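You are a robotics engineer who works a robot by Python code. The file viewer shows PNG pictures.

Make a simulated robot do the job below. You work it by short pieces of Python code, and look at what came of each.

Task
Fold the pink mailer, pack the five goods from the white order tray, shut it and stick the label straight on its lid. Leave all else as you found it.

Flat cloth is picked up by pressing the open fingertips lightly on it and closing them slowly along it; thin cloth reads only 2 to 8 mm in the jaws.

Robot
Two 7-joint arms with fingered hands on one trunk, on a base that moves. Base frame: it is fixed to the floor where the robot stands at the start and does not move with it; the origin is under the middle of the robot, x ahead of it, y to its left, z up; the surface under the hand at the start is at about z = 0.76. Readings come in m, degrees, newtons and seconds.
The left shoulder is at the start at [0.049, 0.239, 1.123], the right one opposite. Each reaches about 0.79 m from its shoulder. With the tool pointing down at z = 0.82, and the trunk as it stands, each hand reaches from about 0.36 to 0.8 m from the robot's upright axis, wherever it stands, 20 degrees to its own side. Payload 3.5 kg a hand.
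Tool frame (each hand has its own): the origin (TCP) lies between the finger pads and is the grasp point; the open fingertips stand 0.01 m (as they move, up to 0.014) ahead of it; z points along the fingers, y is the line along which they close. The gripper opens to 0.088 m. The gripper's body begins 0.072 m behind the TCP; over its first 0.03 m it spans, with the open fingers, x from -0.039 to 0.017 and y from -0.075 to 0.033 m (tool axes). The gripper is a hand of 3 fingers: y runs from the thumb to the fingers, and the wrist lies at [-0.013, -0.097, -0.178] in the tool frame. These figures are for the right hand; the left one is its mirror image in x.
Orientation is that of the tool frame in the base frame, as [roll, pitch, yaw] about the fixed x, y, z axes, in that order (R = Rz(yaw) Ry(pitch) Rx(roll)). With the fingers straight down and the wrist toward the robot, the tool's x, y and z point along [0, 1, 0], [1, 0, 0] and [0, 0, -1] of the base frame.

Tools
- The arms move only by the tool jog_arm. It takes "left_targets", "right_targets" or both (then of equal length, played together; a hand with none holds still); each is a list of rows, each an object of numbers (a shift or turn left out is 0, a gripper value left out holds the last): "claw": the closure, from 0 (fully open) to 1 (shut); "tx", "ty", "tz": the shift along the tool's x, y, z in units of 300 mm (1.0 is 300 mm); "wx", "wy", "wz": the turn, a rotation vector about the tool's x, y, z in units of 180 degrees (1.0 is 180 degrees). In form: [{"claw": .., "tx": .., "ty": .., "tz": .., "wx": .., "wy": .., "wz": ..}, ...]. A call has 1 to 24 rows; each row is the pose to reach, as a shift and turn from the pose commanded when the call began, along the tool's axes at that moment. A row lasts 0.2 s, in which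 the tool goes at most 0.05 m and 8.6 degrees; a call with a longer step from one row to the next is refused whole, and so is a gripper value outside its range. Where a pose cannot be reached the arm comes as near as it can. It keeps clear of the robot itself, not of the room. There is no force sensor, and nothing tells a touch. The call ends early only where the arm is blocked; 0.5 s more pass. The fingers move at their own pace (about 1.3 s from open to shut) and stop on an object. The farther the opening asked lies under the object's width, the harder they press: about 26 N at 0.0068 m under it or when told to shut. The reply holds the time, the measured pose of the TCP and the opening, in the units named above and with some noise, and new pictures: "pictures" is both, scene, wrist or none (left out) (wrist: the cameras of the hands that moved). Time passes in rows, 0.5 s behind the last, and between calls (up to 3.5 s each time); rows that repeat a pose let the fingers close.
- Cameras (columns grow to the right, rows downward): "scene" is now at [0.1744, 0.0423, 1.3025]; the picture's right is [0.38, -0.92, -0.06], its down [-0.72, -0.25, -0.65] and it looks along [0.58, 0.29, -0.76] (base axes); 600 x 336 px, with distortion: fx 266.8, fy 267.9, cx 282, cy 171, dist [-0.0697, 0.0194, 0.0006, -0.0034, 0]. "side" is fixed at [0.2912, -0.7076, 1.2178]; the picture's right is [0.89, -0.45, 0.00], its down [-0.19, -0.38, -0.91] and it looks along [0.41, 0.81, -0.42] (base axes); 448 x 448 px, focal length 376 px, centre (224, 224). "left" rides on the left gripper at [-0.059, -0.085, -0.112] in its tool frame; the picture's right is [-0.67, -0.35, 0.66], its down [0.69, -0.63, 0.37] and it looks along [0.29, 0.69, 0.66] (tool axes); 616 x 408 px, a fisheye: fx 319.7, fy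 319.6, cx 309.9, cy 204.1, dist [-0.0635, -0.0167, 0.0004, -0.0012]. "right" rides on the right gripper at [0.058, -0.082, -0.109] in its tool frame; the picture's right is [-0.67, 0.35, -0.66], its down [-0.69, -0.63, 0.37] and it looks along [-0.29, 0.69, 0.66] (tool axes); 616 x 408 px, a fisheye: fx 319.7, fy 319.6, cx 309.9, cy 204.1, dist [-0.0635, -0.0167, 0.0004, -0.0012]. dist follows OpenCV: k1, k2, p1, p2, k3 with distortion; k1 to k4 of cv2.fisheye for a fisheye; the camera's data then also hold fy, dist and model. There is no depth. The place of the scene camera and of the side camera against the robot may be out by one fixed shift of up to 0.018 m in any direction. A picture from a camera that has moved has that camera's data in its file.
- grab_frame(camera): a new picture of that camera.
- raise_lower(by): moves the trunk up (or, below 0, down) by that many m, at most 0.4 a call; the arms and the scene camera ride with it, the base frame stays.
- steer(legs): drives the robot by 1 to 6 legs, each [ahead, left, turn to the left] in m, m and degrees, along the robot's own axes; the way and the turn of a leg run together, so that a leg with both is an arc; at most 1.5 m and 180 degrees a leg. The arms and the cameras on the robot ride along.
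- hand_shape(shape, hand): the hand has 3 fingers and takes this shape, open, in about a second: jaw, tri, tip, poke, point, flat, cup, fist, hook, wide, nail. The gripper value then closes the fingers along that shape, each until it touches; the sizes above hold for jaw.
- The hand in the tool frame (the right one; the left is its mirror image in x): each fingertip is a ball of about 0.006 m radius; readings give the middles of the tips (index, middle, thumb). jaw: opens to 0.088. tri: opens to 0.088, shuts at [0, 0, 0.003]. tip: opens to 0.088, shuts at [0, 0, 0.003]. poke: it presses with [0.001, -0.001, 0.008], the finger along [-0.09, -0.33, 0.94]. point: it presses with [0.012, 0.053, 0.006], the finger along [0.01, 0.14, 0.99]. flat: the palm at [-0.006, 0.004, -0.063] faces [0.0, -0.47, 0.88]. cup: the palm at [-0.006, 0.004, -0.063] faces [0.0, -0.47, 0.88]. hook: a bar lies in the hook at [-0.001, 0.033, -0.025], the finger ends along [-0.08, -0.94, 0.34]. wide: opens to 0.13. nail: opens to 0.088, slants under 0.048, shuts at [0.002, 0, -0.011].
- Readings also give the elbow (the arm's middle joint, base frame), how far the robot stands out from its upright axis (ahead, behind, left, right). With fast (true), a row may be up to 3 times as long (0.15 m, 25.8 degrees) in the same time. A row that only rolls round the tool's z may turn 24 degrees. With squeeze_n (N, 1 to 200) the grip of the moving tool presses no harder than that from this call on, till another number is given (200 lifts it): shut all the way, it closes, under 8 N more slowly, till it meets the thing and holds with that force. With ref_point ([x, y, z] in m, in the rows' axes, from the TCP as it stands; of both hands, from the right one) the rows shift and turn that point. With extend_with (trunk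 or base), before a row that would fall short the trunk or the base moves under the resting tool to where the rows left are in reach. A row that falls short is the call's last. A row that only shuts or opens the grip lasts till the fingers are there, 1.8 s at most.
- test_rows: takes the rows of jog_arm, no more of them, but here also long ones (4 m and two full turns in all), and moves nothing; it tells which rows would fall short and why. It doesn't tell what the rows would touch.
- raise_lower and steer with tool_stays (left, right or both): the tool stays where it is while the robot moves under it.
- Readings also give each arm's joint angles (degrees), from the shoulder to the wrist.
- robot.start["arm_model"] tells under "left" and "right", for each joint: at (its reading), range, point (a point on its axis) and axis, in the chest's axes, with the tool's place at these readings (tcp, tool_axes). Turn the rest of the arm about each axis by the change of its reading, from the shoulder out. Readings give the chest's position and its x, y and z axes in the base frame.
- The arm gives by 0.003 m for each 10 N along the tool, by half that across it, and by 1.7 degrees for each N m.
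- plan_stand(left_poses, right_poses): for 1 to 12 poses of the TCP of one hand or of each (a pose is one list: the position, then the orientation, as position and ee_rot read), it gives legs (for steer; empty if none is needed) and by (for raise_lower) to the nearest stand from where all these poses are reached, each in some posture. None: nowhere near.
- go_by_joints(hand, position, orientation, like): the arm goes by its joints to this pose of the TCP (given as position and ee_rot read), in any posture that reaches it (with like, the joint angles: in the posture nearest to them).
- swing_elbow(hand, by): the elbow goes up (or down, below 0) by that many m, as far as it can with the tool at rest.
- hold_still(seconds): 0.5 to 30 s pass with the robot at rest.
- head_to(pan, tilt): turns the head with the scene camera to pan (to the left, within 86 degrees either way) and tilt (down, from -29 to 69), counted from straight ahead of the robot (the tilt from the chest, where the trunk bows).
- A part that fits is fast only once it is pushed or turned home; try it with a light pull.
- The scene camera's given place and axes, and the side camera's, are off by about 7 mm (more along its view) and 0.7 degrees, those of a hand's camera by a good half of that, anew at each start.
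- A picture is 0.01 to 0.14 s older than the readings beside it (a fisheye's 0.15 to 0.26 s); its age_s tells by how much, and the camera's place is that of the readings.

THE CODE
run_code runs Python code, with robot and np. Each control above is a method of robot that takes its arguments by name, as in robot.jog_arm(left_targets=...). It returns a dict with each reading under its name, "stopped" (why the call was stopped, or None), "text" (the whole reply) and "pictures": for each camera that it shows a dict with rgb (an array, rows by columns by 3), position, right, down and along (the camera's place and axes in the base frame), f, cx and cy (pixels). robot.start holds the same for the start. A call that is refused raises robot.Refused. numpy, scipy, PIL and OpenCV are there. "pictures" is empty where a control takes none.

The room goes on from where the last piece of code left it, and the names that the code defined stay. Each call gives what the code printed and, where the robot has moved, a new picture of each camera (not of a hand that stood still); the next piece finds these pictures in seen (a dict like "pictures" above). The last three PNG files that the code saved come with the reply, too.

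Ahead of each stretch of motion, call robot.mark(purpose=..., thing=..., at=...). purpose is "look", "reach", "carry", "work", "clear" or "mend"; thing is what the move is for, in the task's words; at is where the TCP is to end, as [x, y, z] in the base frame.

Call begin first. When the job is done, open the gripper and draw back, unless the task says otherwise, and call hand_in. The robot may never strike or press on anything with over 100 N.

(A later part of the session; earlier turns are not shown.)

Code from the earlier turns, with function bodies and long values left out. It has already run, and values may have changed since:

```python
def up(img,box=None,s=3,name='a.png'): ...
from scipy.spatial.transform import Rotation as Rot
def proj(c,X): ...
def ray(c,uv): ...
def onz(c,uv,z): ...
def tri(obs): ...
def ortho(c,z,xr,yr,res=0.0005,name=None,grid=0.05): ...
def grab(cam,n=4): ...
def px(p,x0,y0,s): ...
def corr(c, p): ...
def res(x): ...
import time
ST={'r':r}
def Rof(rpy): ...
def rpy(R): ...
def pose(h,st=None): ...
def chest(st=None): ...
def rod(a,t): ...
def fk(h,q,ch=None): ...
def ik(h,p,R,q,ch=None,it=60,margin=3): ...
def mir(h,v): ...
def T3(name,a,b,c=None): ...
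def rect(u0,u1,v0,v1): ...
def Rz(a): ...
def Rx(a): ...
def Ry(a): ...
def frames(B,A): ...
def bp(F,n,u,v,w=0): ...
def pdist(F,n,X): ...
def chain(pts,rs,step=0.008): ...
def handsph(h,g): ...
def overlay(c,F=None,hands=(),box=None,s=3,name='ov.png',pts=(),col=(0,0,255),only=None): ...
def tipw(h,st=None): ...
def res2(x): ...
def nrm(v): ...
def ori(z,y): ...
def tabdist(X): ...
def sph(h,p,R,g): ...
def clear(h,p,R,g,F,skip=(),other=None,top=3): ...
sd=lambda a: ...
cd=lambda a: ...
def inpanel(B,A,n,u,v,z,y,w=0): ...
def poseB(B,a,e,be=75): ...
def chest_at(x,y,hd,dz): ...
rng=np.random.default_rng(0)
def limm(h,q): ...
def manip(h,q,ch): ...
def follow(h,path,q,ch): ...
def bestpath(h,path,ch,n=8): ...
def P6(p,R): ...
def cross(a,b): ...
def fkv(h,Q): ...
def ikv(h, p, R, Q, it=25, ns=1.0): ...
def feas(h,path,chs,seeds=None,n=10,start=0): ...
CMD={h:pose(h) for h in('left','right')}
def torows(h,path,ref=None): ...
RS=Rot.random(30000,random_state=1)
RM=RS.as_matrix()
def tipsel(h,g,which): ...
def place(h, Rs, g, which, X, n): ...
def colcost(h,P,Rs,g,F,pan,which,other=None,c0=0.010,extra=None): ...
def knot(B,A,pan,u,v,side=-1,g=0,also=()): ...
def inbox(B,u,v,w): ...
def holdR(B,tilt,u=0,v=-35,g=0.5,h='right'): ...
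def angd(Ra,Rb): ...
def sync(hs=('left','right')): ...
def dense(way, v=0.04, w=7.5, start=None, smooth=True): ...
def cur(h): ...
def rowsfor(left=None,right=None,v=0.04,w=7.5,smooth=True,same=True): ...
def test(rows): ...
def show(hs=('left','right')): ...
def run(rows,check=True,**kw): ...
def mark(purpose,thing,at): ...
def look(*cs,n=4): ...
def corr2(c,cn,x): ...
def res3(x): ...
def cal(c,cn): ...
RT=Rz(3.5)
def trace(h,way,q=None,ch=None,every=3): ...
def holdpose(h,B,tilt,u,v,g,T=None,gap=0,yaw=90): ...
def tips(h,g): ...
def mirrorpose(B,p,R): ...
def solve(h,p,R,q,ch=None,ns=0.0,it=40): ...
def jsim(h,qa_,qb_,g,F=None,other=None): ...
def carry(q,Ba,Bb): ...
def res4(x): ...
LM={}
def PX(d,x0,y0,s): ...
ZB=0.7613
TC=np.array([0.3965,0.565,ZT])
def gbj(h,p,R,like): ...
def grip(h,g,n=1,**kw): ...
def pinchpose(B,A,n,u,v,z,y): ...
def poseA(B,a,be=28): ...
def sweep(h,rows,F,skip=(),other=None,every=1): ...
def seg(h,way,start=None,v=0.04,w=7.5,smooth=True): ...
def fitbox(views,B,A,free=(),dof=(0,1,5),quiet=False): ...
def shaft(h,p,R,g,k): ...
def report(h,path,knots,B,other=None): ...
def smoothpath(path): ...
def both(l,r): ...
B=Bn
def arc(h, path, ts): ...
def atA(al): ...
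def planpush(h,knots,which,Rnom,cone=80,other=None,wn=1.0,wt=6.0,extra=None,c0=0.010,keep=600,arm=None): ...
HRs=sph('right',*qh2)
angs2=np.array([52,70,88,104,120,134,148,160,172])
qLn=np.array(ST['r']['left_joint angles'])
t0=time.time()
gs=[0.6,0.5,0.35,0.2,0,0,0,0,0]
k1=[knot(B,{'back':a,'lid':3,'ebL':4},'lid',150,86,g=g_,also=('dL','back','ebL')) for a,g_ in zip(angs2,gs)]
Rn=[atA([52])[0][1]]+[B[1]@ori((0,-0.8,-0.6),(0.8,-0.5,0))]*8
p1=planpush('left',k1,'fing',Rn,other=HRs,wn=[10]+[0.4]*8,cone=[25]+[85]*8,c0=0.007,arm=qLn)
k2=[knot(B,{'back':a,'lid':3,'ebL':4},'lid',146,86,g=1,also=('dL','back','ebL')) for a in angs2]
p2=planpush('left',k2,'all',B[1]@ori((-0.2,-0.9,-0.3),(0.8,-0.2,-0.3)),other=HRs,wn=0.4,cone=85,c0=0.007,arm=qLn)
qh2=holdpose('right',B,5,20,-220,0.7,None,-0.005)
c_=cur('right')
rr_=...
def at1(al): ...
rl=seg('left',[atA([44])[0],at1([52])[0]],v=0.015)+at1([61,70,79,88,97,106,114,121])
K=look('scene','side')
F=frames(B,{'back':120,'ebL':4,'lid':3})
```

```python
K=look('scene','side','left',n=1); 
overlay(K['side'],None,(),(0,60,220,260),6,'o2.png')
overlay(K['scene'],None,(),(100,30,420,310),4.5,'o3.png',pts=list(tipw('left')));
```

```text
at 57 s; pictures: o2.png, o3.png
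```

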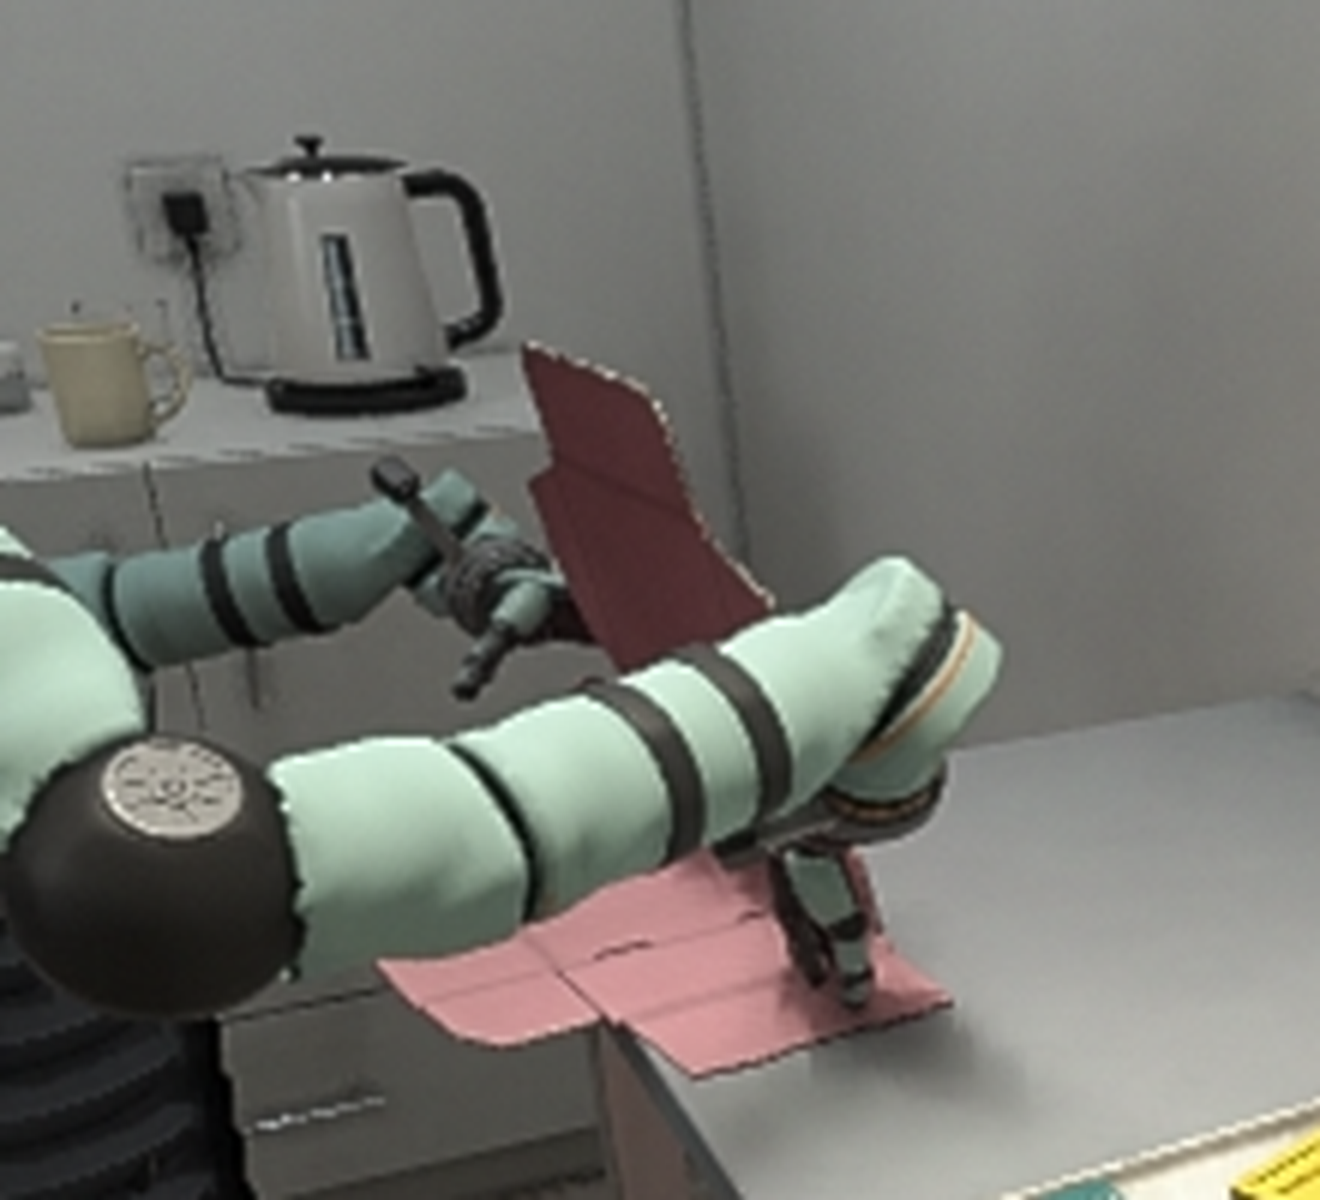

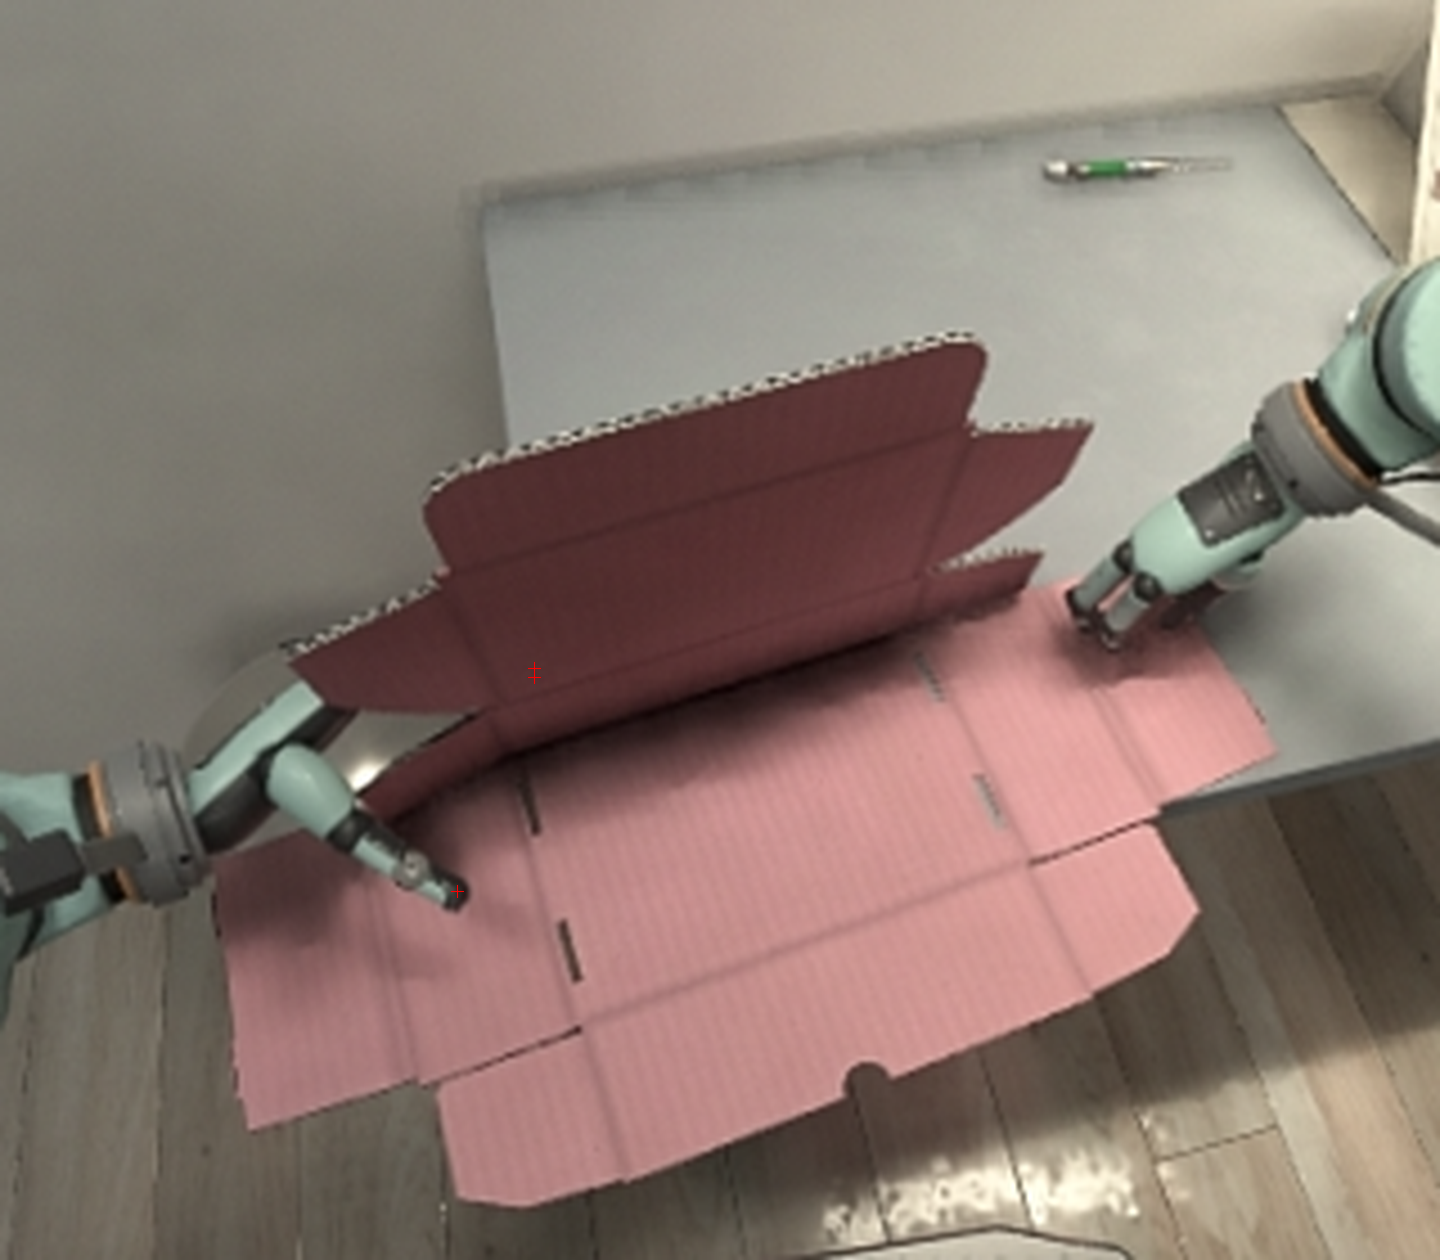

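```python
B2,A2=fitbox([(K['scene'],PX(dict(BFL=(582,1028),BFR=(1030,862),IFL=(249,1131),IFR=(1277,752),FTL=(625,1182),FTR=(1093,996),EFL=(458,1196),EFR=(1199,908),DFL=(290,660),DFR=(1092,425),LR=(972,420),LL=(440,572),EBR=(1043,555),HR=(925,572),HL=(490,709),OFL=(420,1084),OFR=(1158,815)),100,30,4.5)),
 (K['side'],PX(dict(IFR=(697,1077),IBR=(952,1003),EFR=(503,1045),DFL=(528,485),LR=(697,518),DFR=(773,603)),0,60,6))],B,{'back':105,'lid':3,'ebL':4},free=('back','lid','oR'),dof=range(6))
F=frames(B2,A2); print((tipw('left')-F['lid'][0])@F['lid'][1]*1000)
for k in('BFL','BFR','OFR','IFR','BBL'): print(k,np.round((bp(F,*LM[k])-TC)@RT*1000))
```

```text
box [0.4429 0.4696 0.763 ] rpy [ 0.1 -0.3 11. ] {'back': 104.8, 'lid': -4.8, 'ebL': 4.0, 'oR': -1.0} res [0.6 0.3 0.8 0.4 0.4 0.2 0.6 0.4 1.  0.8 1.1 1.2 1.3 1.4 2.  0.4 0.4 0.5
 1.1 0.3 1.1 1.6 0.2]
[[149.39905354  81.59490682  -9.8733125 ]
 [135.9601237   83.31129076 -11.07297537]
 [155.53240668 136.12002948  75.51762951]]
BFL [-46.   1.   2.]
BFR [ -17. -216.    2.]
OFR [  -8. -286.    1.]
IFR [   9. -358.   -1.]
BBL [98. 20.  3.]
at 57 s; pictures: none, as the robot has not moved
```

```python
B=(np.array([0.4429,0.4696,ZB]),Rz(11.0)); HRs=sph('right',*pose('right'),0.7)
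angs2=np.array([106,120,134,148,160,172]); qLn=np.array(ST['r']['left_joint angles'])
us=[143,139,134,131,130,130]
k1=[knot(B,{'back':a,'lid':0,'ebL':4},'back',u_,80,g=0,also=('dL','lid','ebL')) for a,u_ in zip(angs2,us)]
Rn=[CMD['left'][1]]+[B[1]@ori((-0.3,-0.7,-0.6),(0.7,-0.6,0))]*5
p1=planpush('left',k1,'fing',Rn,other=HRs,wn=[20]+[0.5]*5,cone=[15]+[70]*5,c0=0.007,arm=qLn); report('left',p1,k1,B,HRs)
print(np.round((CMD['left'][0]-B[0])@B[1]*1000),angd(CMD['left'][1],p1[0][1]))
rl=at1([112,120,128,136,144,152,159,165,170]); print(test({'left':rl}))
```

```text
plan cost 1.8
[ 19. 109.  70.] z [-0.51 -0.79 -0.33] y [ 0.83 -0.56  0.06] g0.00 (7.4, 'lid') [(12.5, 'dL', 'palm'), (18.5, 'ebL', 'palm')]
[  9. 113.  61.] z [-0.56 -0.71 -0.43] y [ 0.76 -0.64  0.07] g0.00 (7.2, 'dL') [(25.7, 'dL', 'palm'), (26.7, 'ebL', 'palm')]
[  2. 116.  50.] z [-0.58 -0.64 -0.5 ] y [ 0.71 -0.7   0.08] g0.00 (7.5, 'dL') [(33.7, 'ebL', 'palm'), (37.6, 'base', 'mid')]
[ -4. 118.  38.] z [-0.6  -0.58 -0.55] y [ 0.65 -0.76  0.09] g0.00 (6.8, 'dL') [(26.6, 'oL', 'thb'), (26.9, 'base', 'mid')]
[ -7. 121.  28.] z [-0.62 -0.52 -0.59] y [ 0.59 -0.8   0.1 ] g0.00 (7.3, 'dL') [(16.3, 'oL', 'thb'), (17.5, 'base', 'mid')]
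[ -8. 123.  19.] z [-0.66 -0.46 -0.59] y [ 0.52 -0.85  0.09] g0.00 (10.7, 'back') [(7.2, 'oL', 'thb'), (7.3, 'base', 'mid')]
[ 19. 110.  72.] 2.6861236157268267
every row is in reach
at 57 s; pictures: scene, side
```

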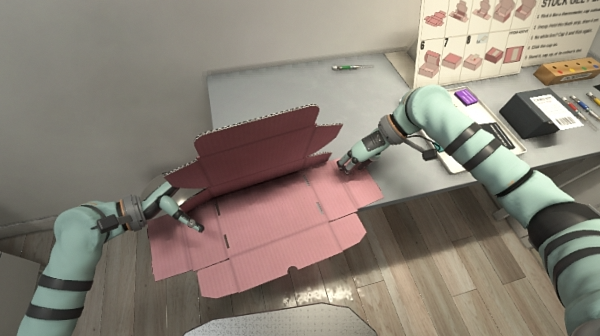

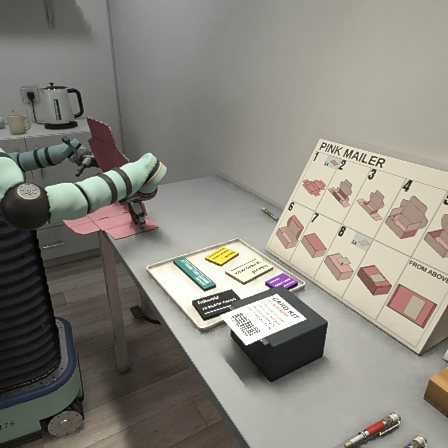

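```python
c_=cur('right'); rr_=[(c_[0]+[0,0,-0.003],c_[1],c_[2])]
rl=[cur('left')]+at1([114,124,133,142,150])
mark('work','pink mailer back wall',at1([170])[0][0])
run(both(rl,rr_),check=False)
K=look('scene','side',n=1); F=frames(B,{'back':150,'ebL':4,'lid':0})
overlay(K['side'],F,(),(0,60,220,260),6,'o2.png')
overlay(K['scene'],F,(),(100,60,420,336),4.5,'o3.png',pts=list(tipw('left')));
```

```text
left p [0.4176 0.5874 0.8025] dp mm [1.5 2.1 4.6] dR 1.3 w 0.0818 q [11.3, 30.0, -12.3, 108.4, 111.8, -78.9, 18.7]
right p [0.5044 0.2569 0.773 ] dp mm [-0.3  0.8 10.1] dR 0.3 w 0.0254 q [35.0, 50.5, -26.3, 92.1, 117.7, -92.1, -47.7]
t 58.3 chest [0.0673, 0.5037, 1.123] None
at 59 s; pictures: scene, left, side, o2.png, o3.png
```

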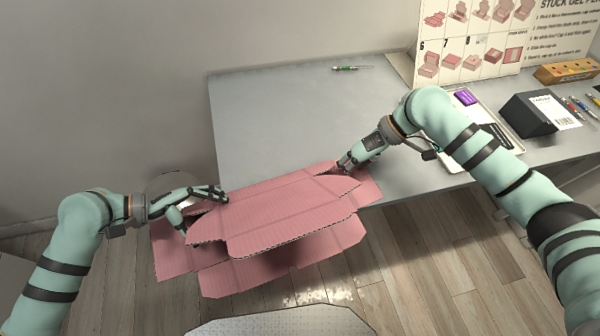

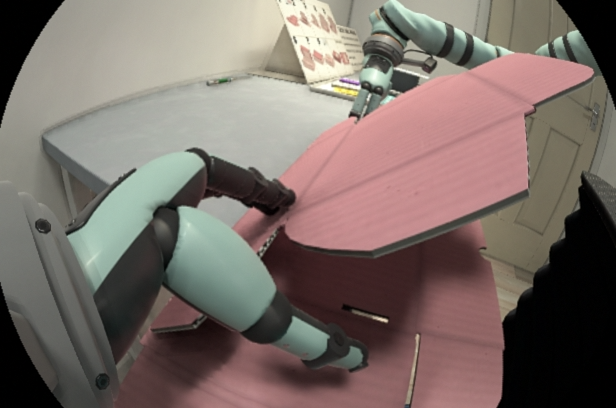

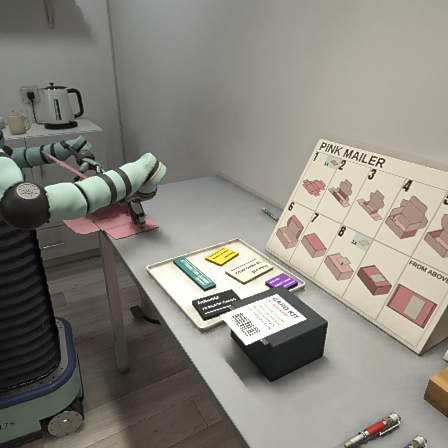

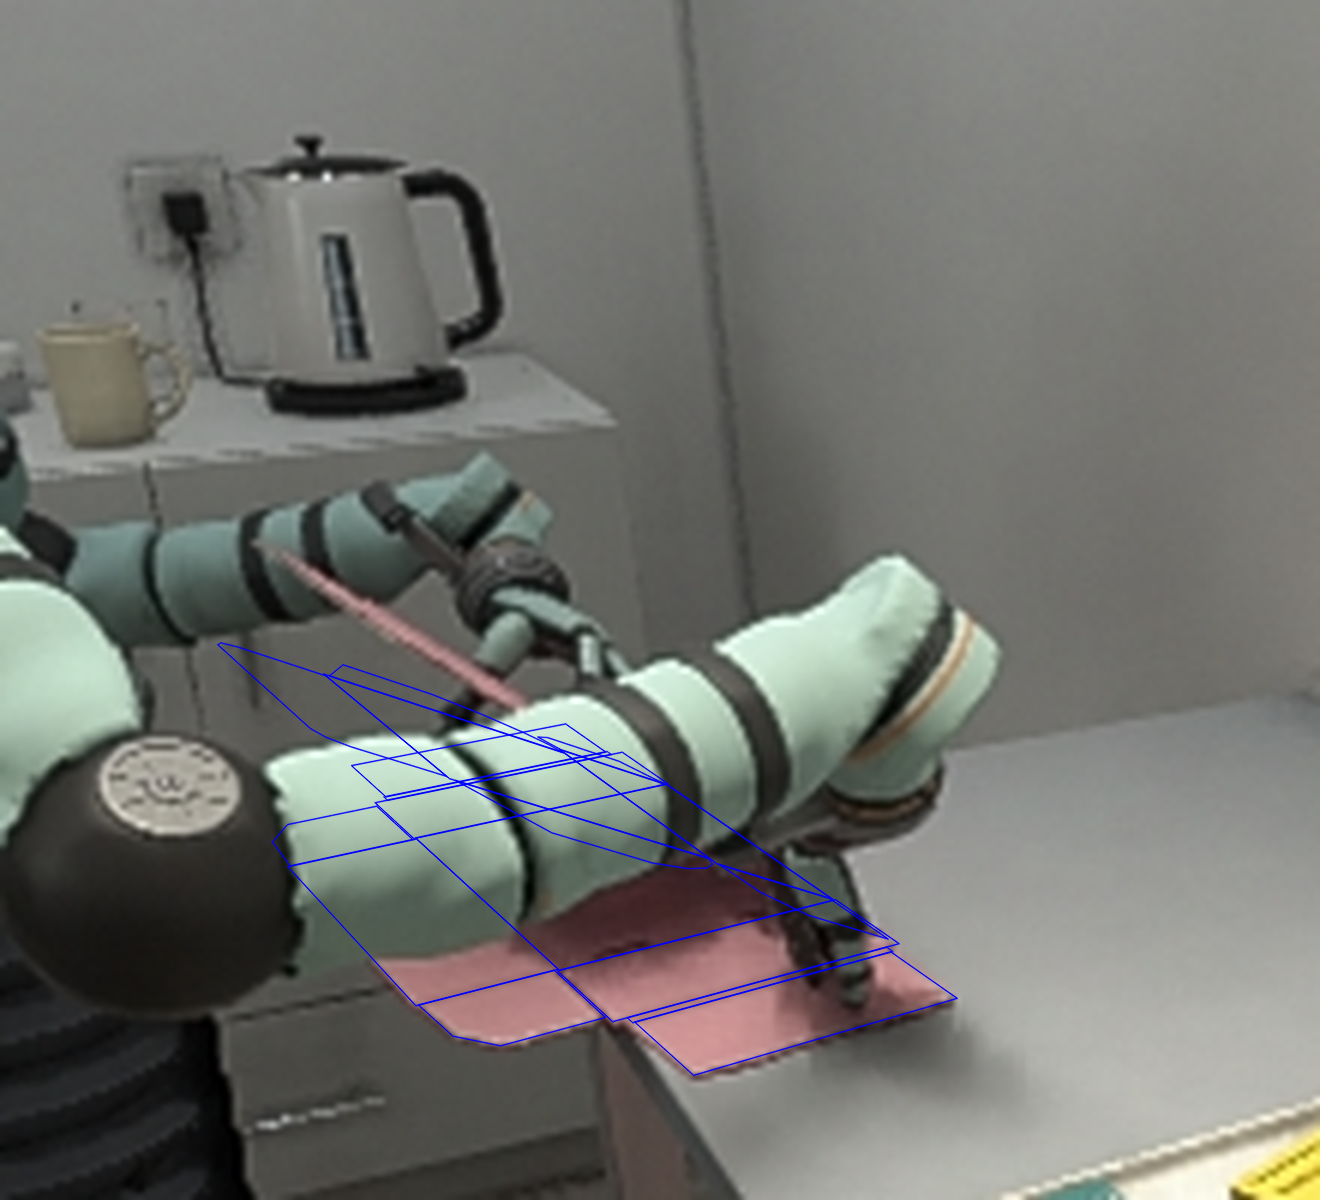

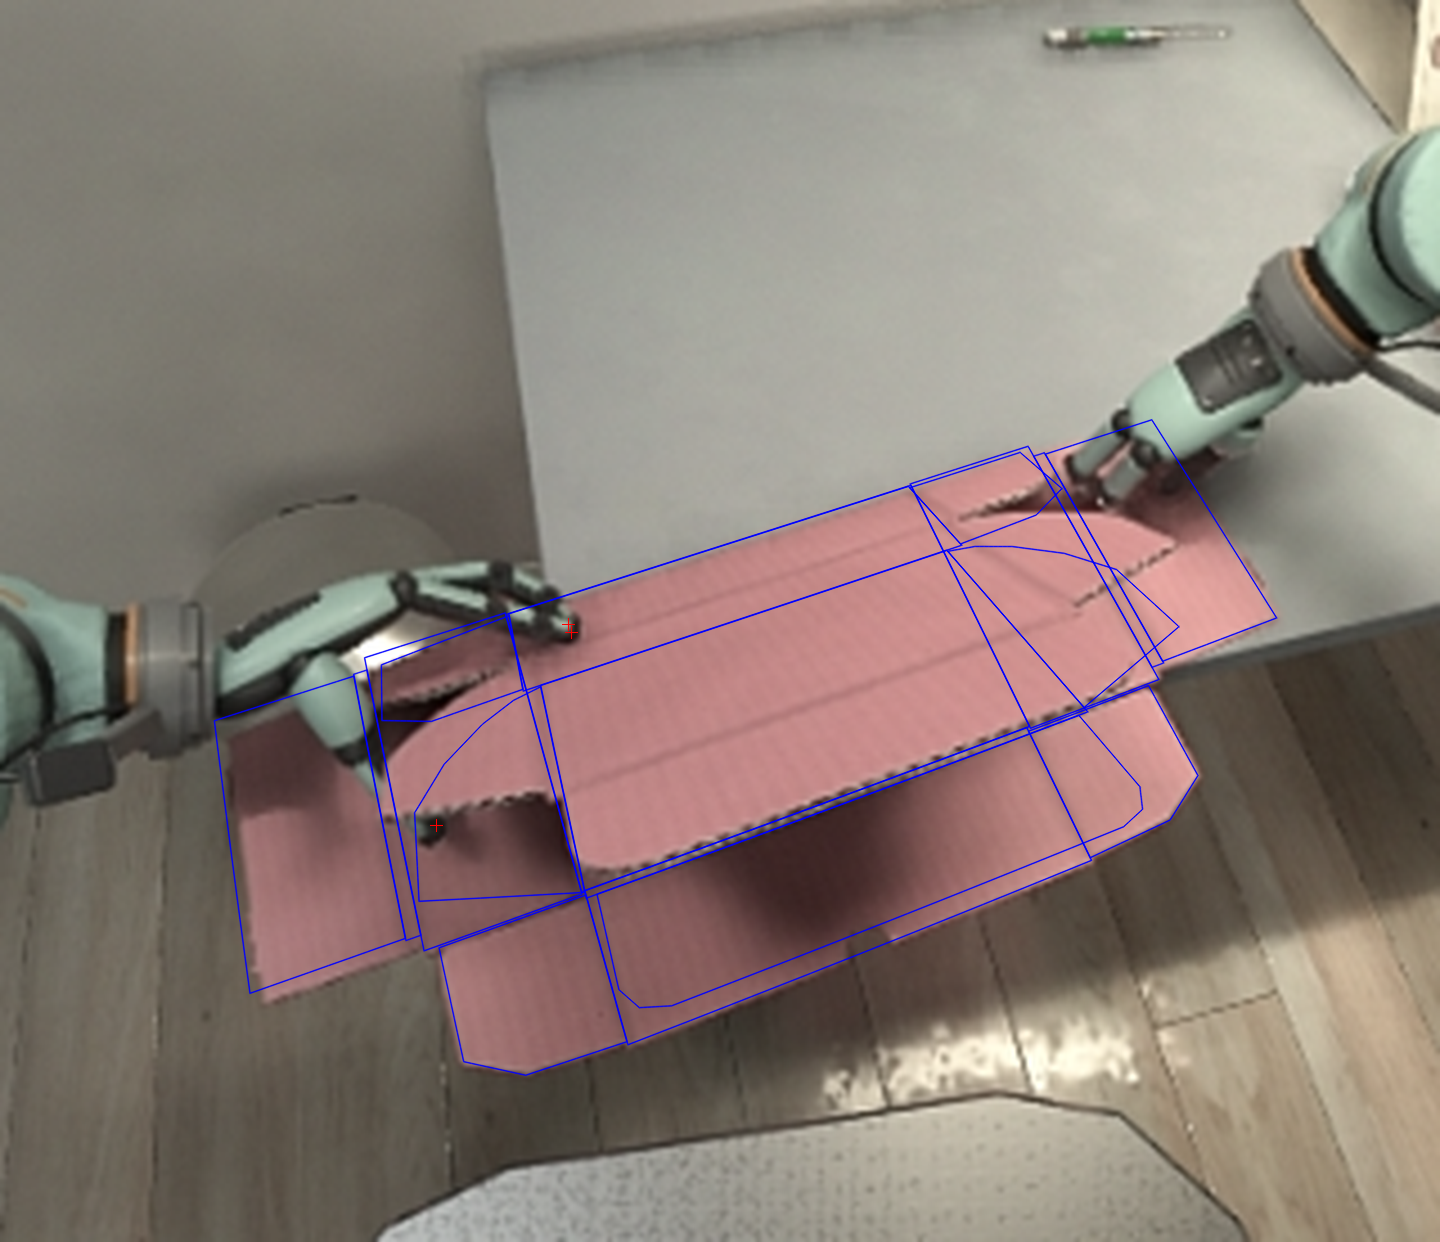

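```python
B2,A2=fitbox([(K['scene'],PX(dict(IFR=(1277,618),EFR=(1198,775),EFL=(463,1063),FTL=(628,1044),HR=(958,520),LR=(1075,607),DFR=(1175,545),DFL=(385,820),LL=(550,795),IFL=(264,1003)),100,60,4.5)),
 (K['side'],PX(dict(IFR=(697,1077),IBR=(955,1000),EFR=(503,1045),TL=(258,543)),0,60,6))],B,{'back':137,'lid':0,'ebL':4},free=('back','lid','oL'))
F=frames(B2,A2); print((tipw('left')-F['back'][0])@F['back'][1]*1000, ST['r']['left_fingertips'])
K=look('left','right',n=2)
overlay(K['left'],F,(),None,2.4,'o1.png',pts=list(tipw('left')))
overlay(K['right'],F,(),None,2.4,'o2.png');
```

```text
box [0.4423 0.4691 0.7613] rpy [ 0.   0.  11.1] {'back': 137.0, 'lid': 0.6, 'ebL': 4.0, 'oL': -5.3} res [0.2 0.5 0.3 0.7 2.8 1.2 0.5 0.4 0.9 0.5 0.5 0.5 0.4 2.4]
[[139.42032334  80.2891367   -4.91526017]
 [126.27083398  80.48887768  -4.22894171]
 [174.06938073 157.50305643  46.70017766]] [[-0.005, 0.0497, 0.0024], [0.0073, 0.0544, 0.0022], [-0.0001, -0.0493, 0.0011]]
at 61 s; pictures: o1.png, o2.png
```

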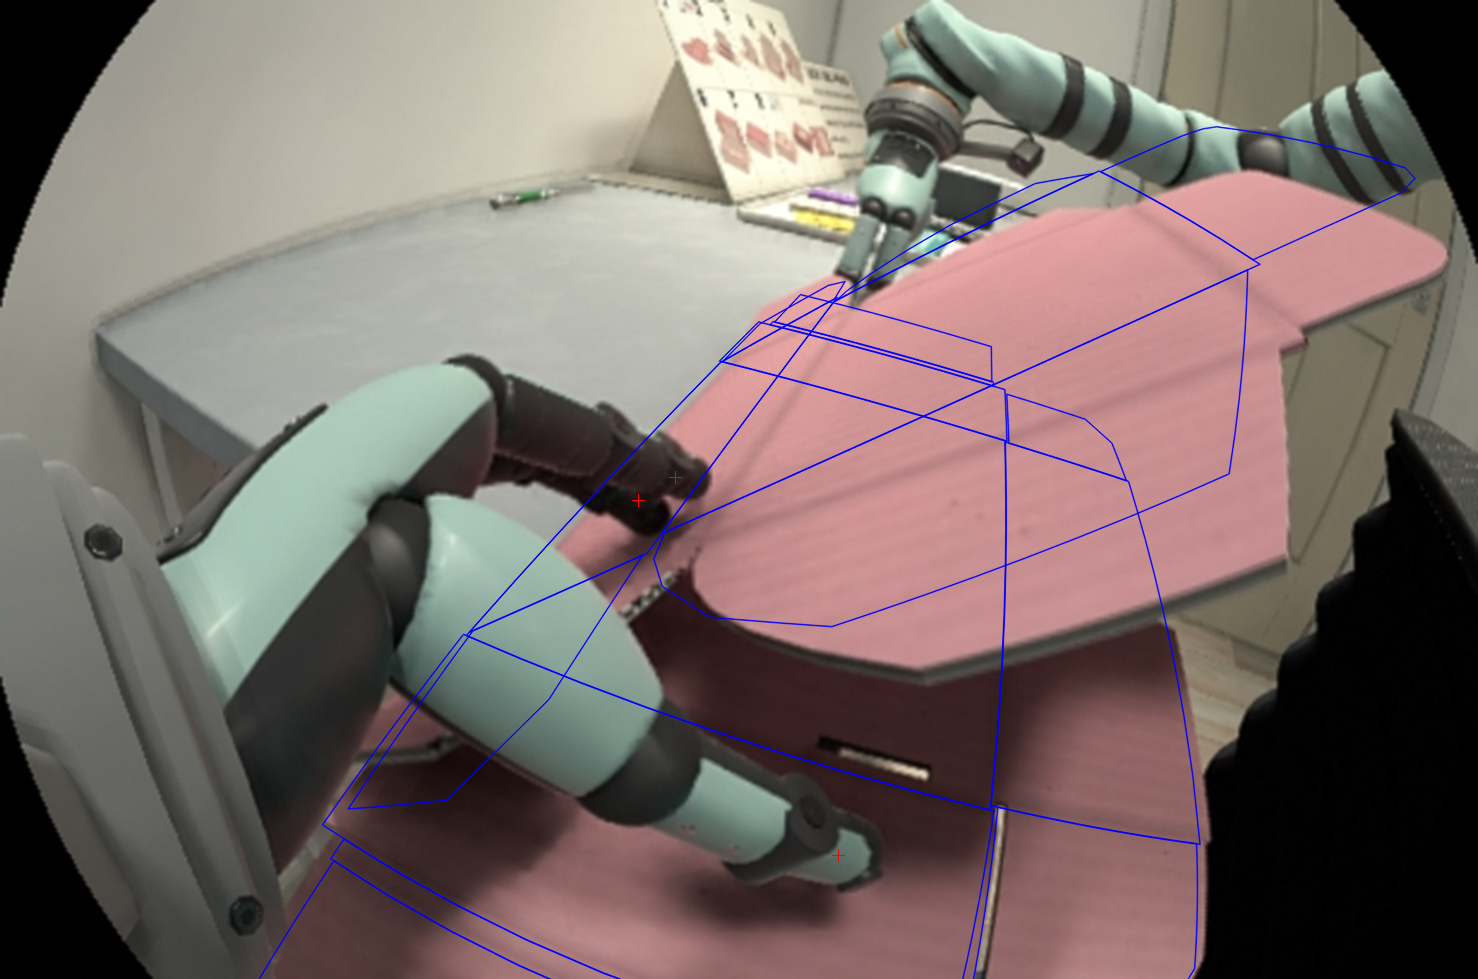

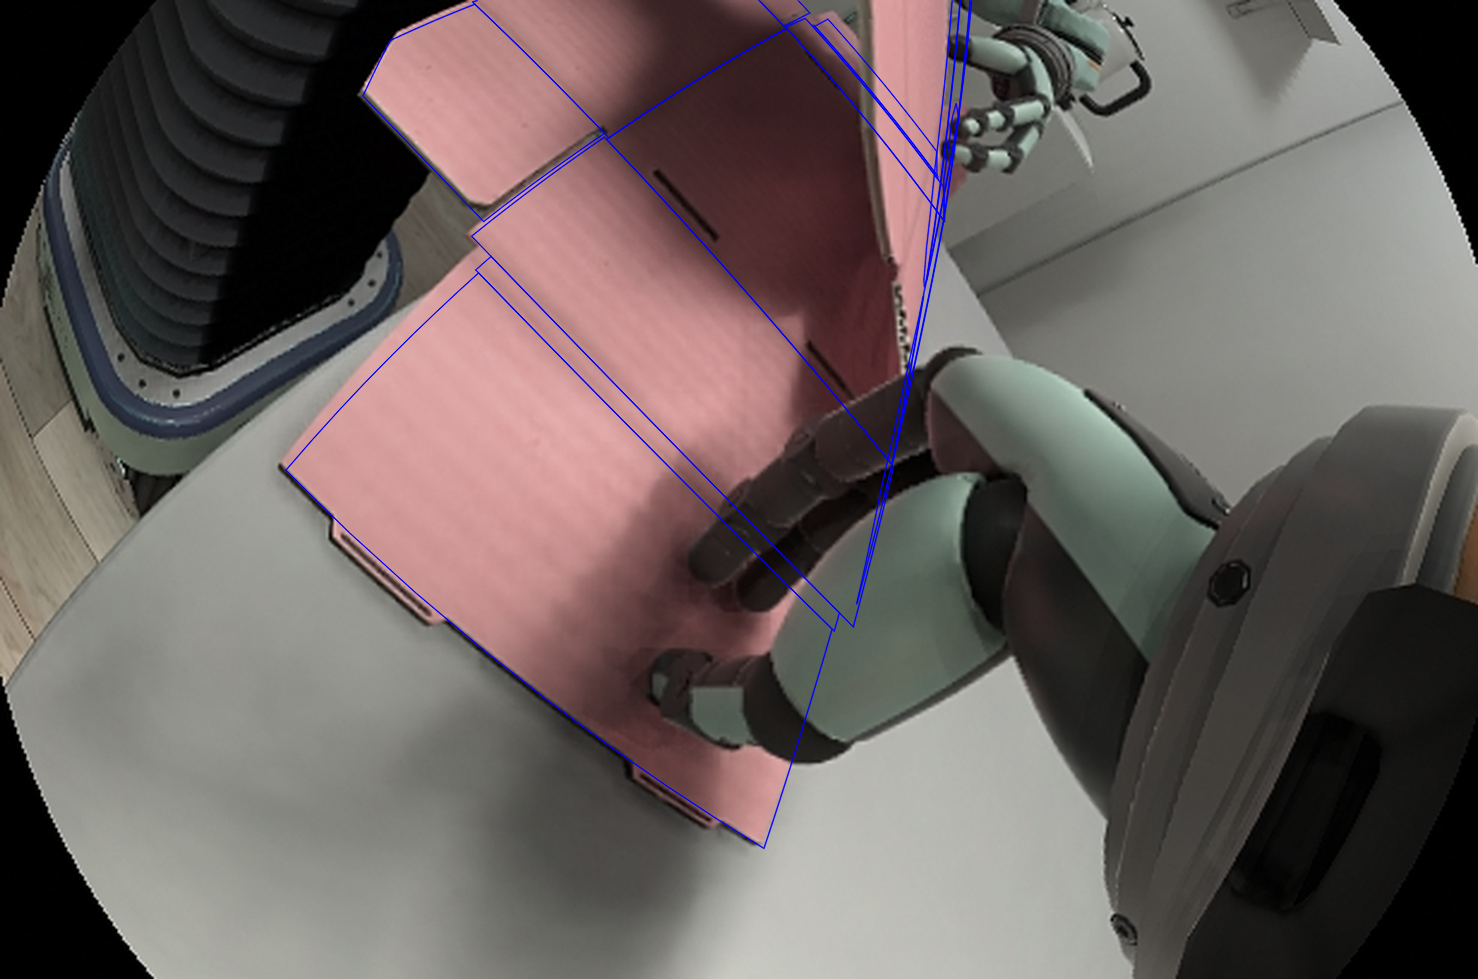

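```python
ST['r']=robot.hold_still(seconds=0.5); show(); print(ST['r']['left_fingertips'])
K=look('scene','side','left',n=1); F=frames(B2,{**A2,'back':143})
overlay(K['side'],F,(),(0,60,220,260),6,'o2.png')
overlay(K['scene'],F,(),(100,60,420,336),4.5,'o3.png',pts=list(tipw('left')))
overlay(K['left'],F,(),None,2.4,'o1.png',pts=list(tipw('left')));
```

```text
left p [0.4172 0.5849 0.8006] dp mm [ 1.1 -0.4  2.7] dR 0.9 w 0.0803 q [11.7, 29.9, -12.7, 108.0, 111.9, -79.1, 18.6]
right p [0.5044 0.2567 0.773 ] dp mm [-0.3  0.6 10.1] dR 0.3 w 0.0254 q [35.0, 50.5, -26.3, 92.2, 117.8, -92.1, -47.7]
t 63.8 chest [0.0682, 0.5026, 1.1218] None
[[-0.0047, 0.0476, 0.0023], [0.009, 0.0488, 0.0027], [-0.0001, -0.0493, 0.0011]]
at 65 s; pictures: scene, side, o2.png, o3.png, o1.png
```

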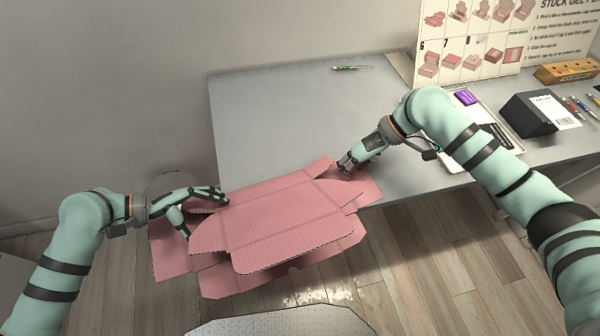

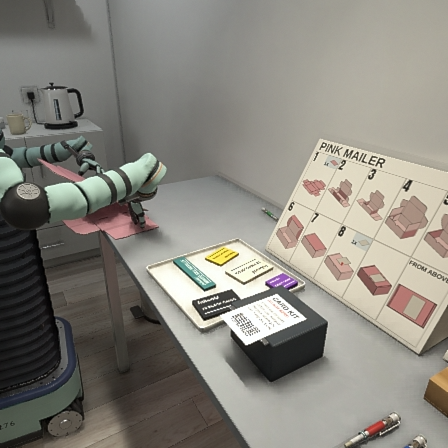

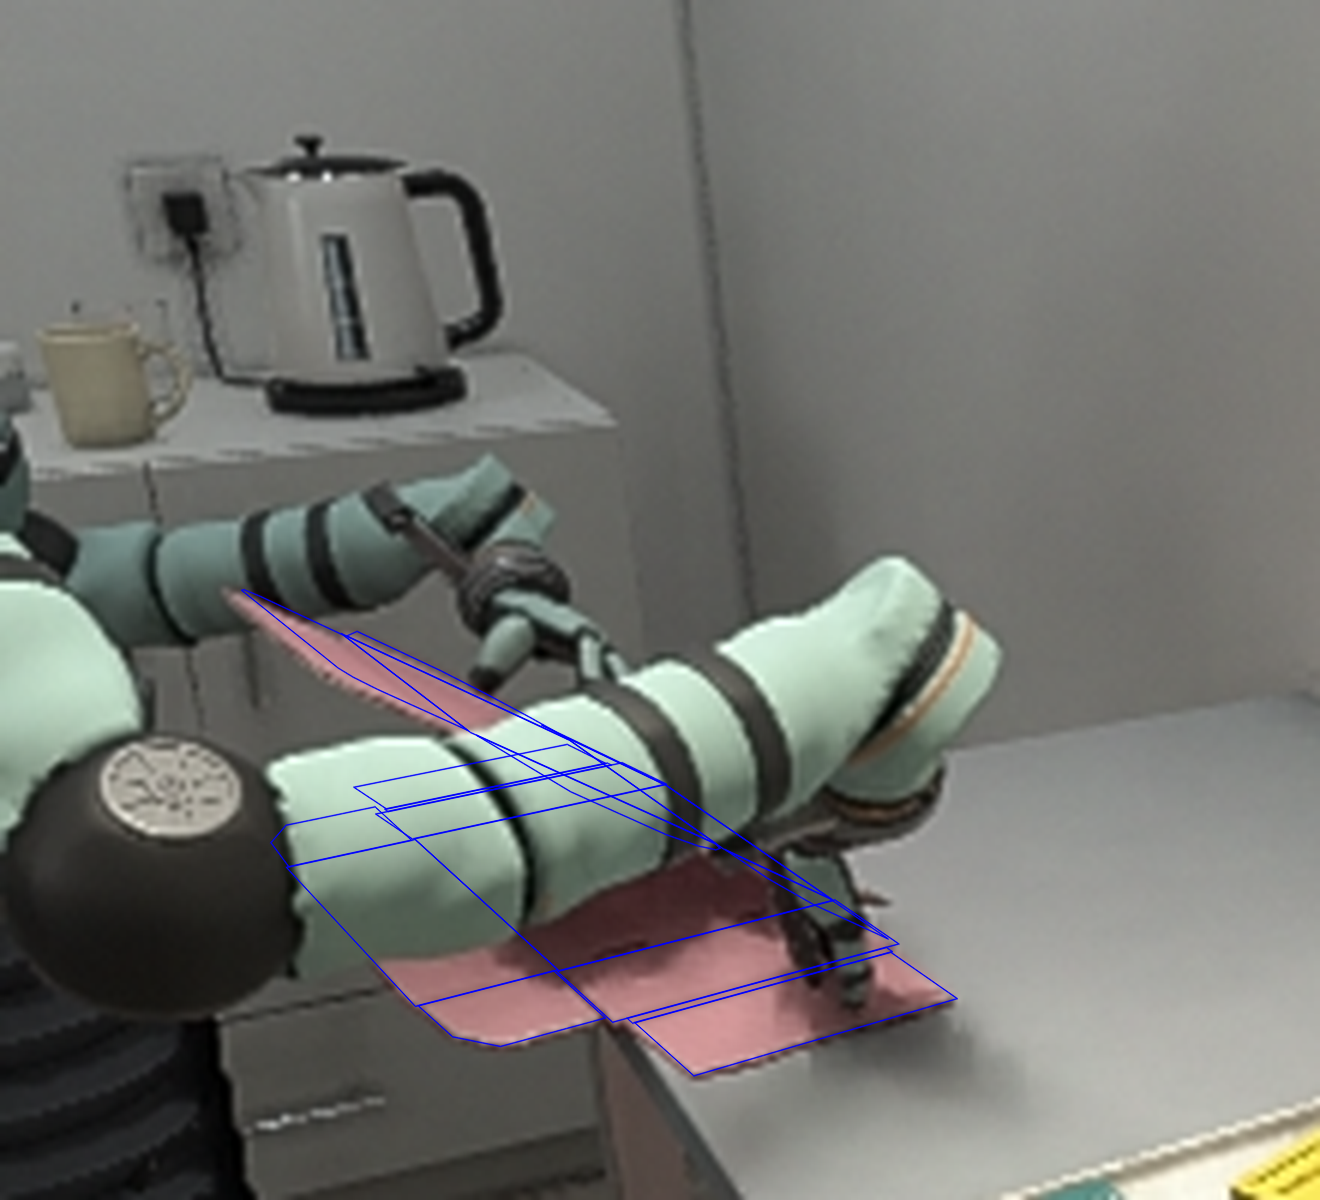

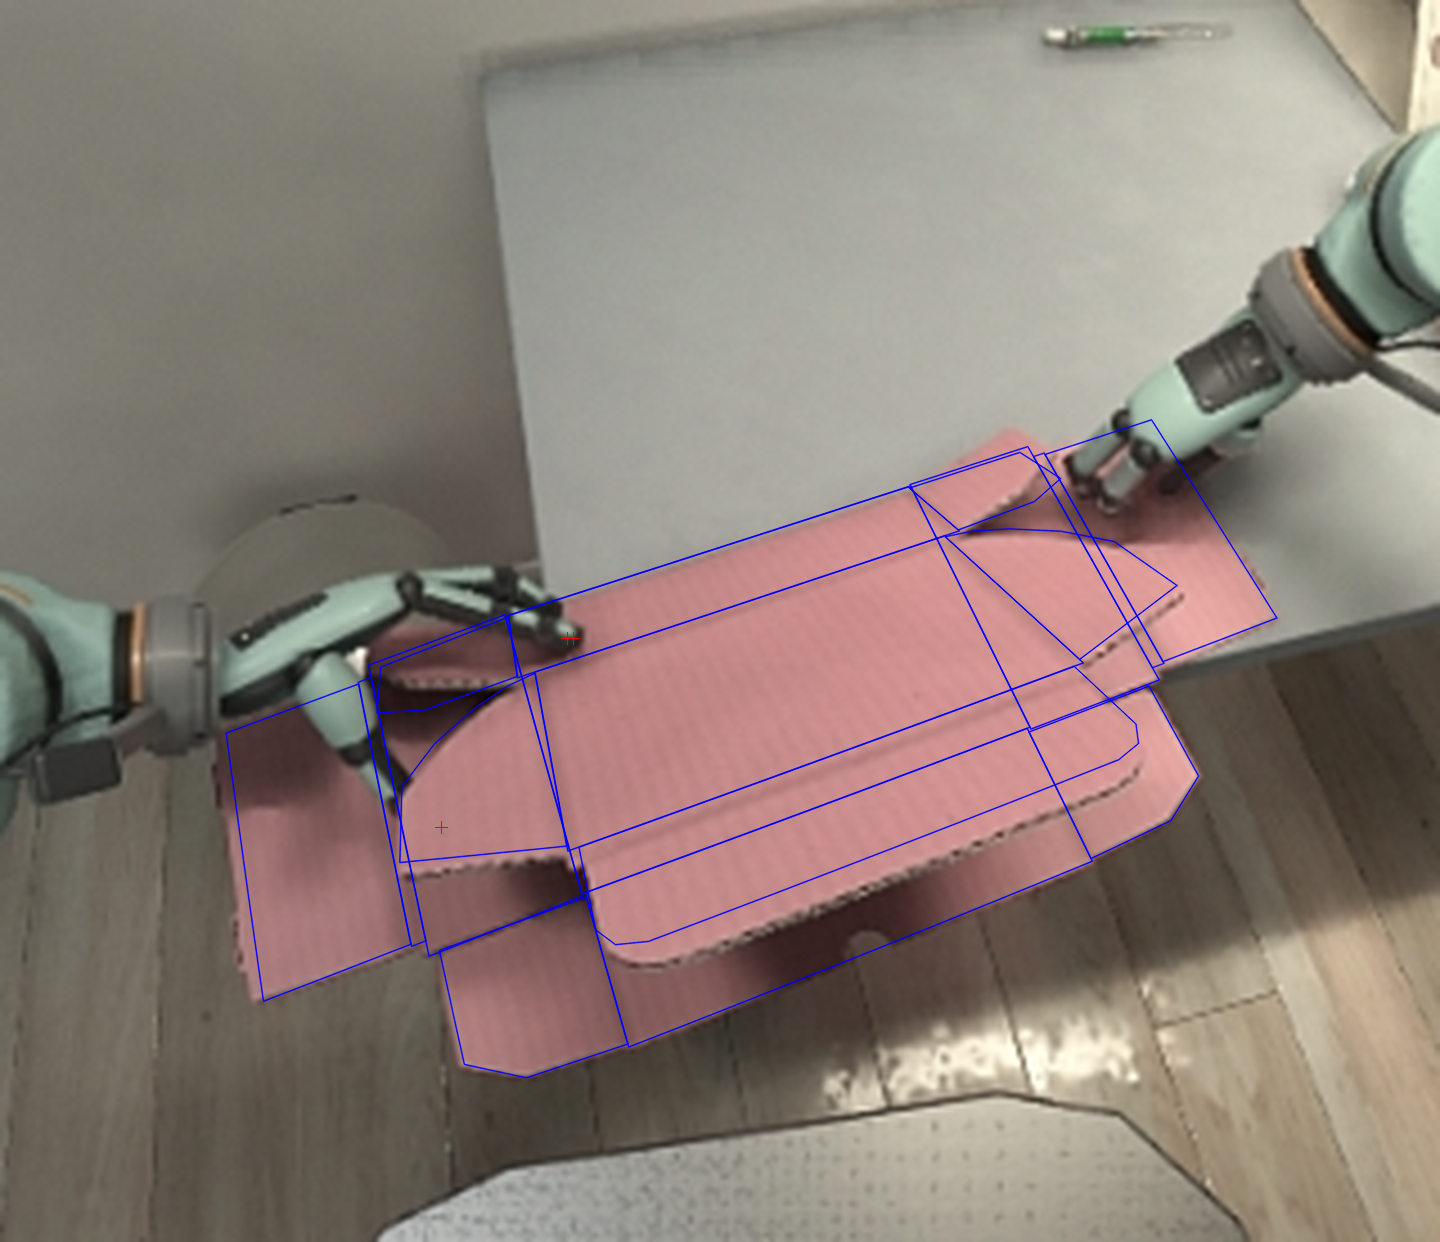

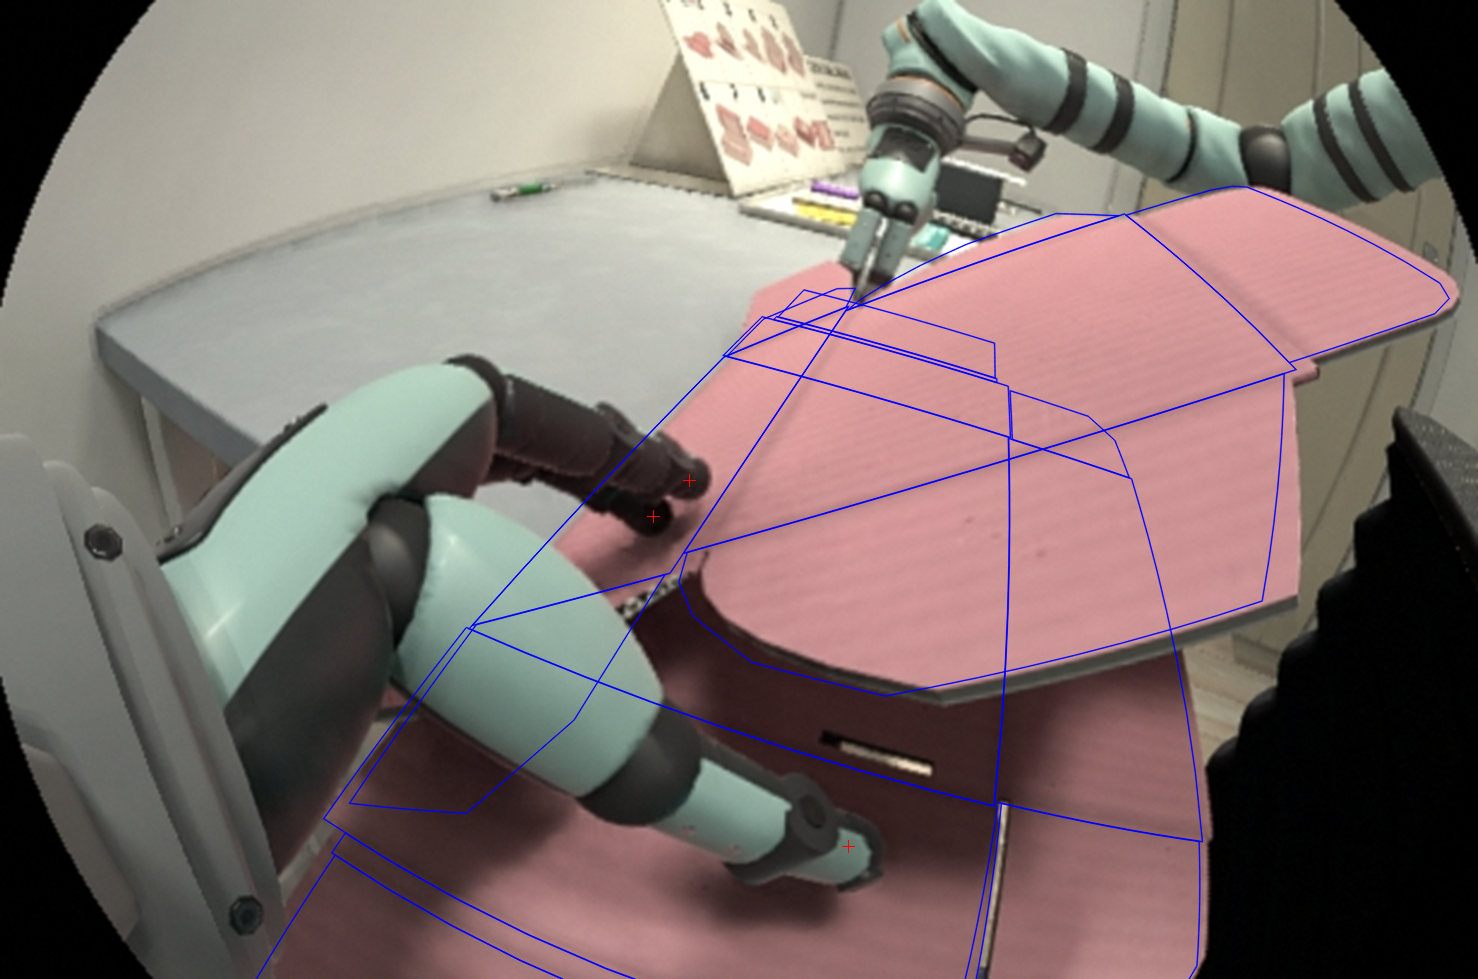

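```python
run({'left':at1([153,156,159,162,164])},check=False); print(ST['r']['left_fingertips'])
K=look('scene','side','left',n=1); F=frames(B2,{**A2,'back':158,'oL':0})
overlay(K['side'],F,(),(0,60,220,260),6,'o2.png')
overlay(K['scene'],F,(),(100,60,420,336),4.5,'o3.png',pts=list(tipw('left')))
overlay(K['left'],F,(),None,2.4,'o1.png',pts=list(tipw('left')));
```

```text
left p [0.4164 0.5895 0.7943] dp mm [3.7 2.2 7.7] dR 2.3 w 0.081 q [13.3, 30.6, -13.5, 105.5, 114.8, -81.9, 14.5]
t 68.0 chest [0.0668, 0.5029, 1.1228] None
[[-0.0047, 0.0476, 0.0023], [0.0072, 0.0518, 0.0019], [-0.0001, -0.0493, 0.0011]]
at 69 s; pictures: scene, left, side, o2.png, o3.png, o1.png
```

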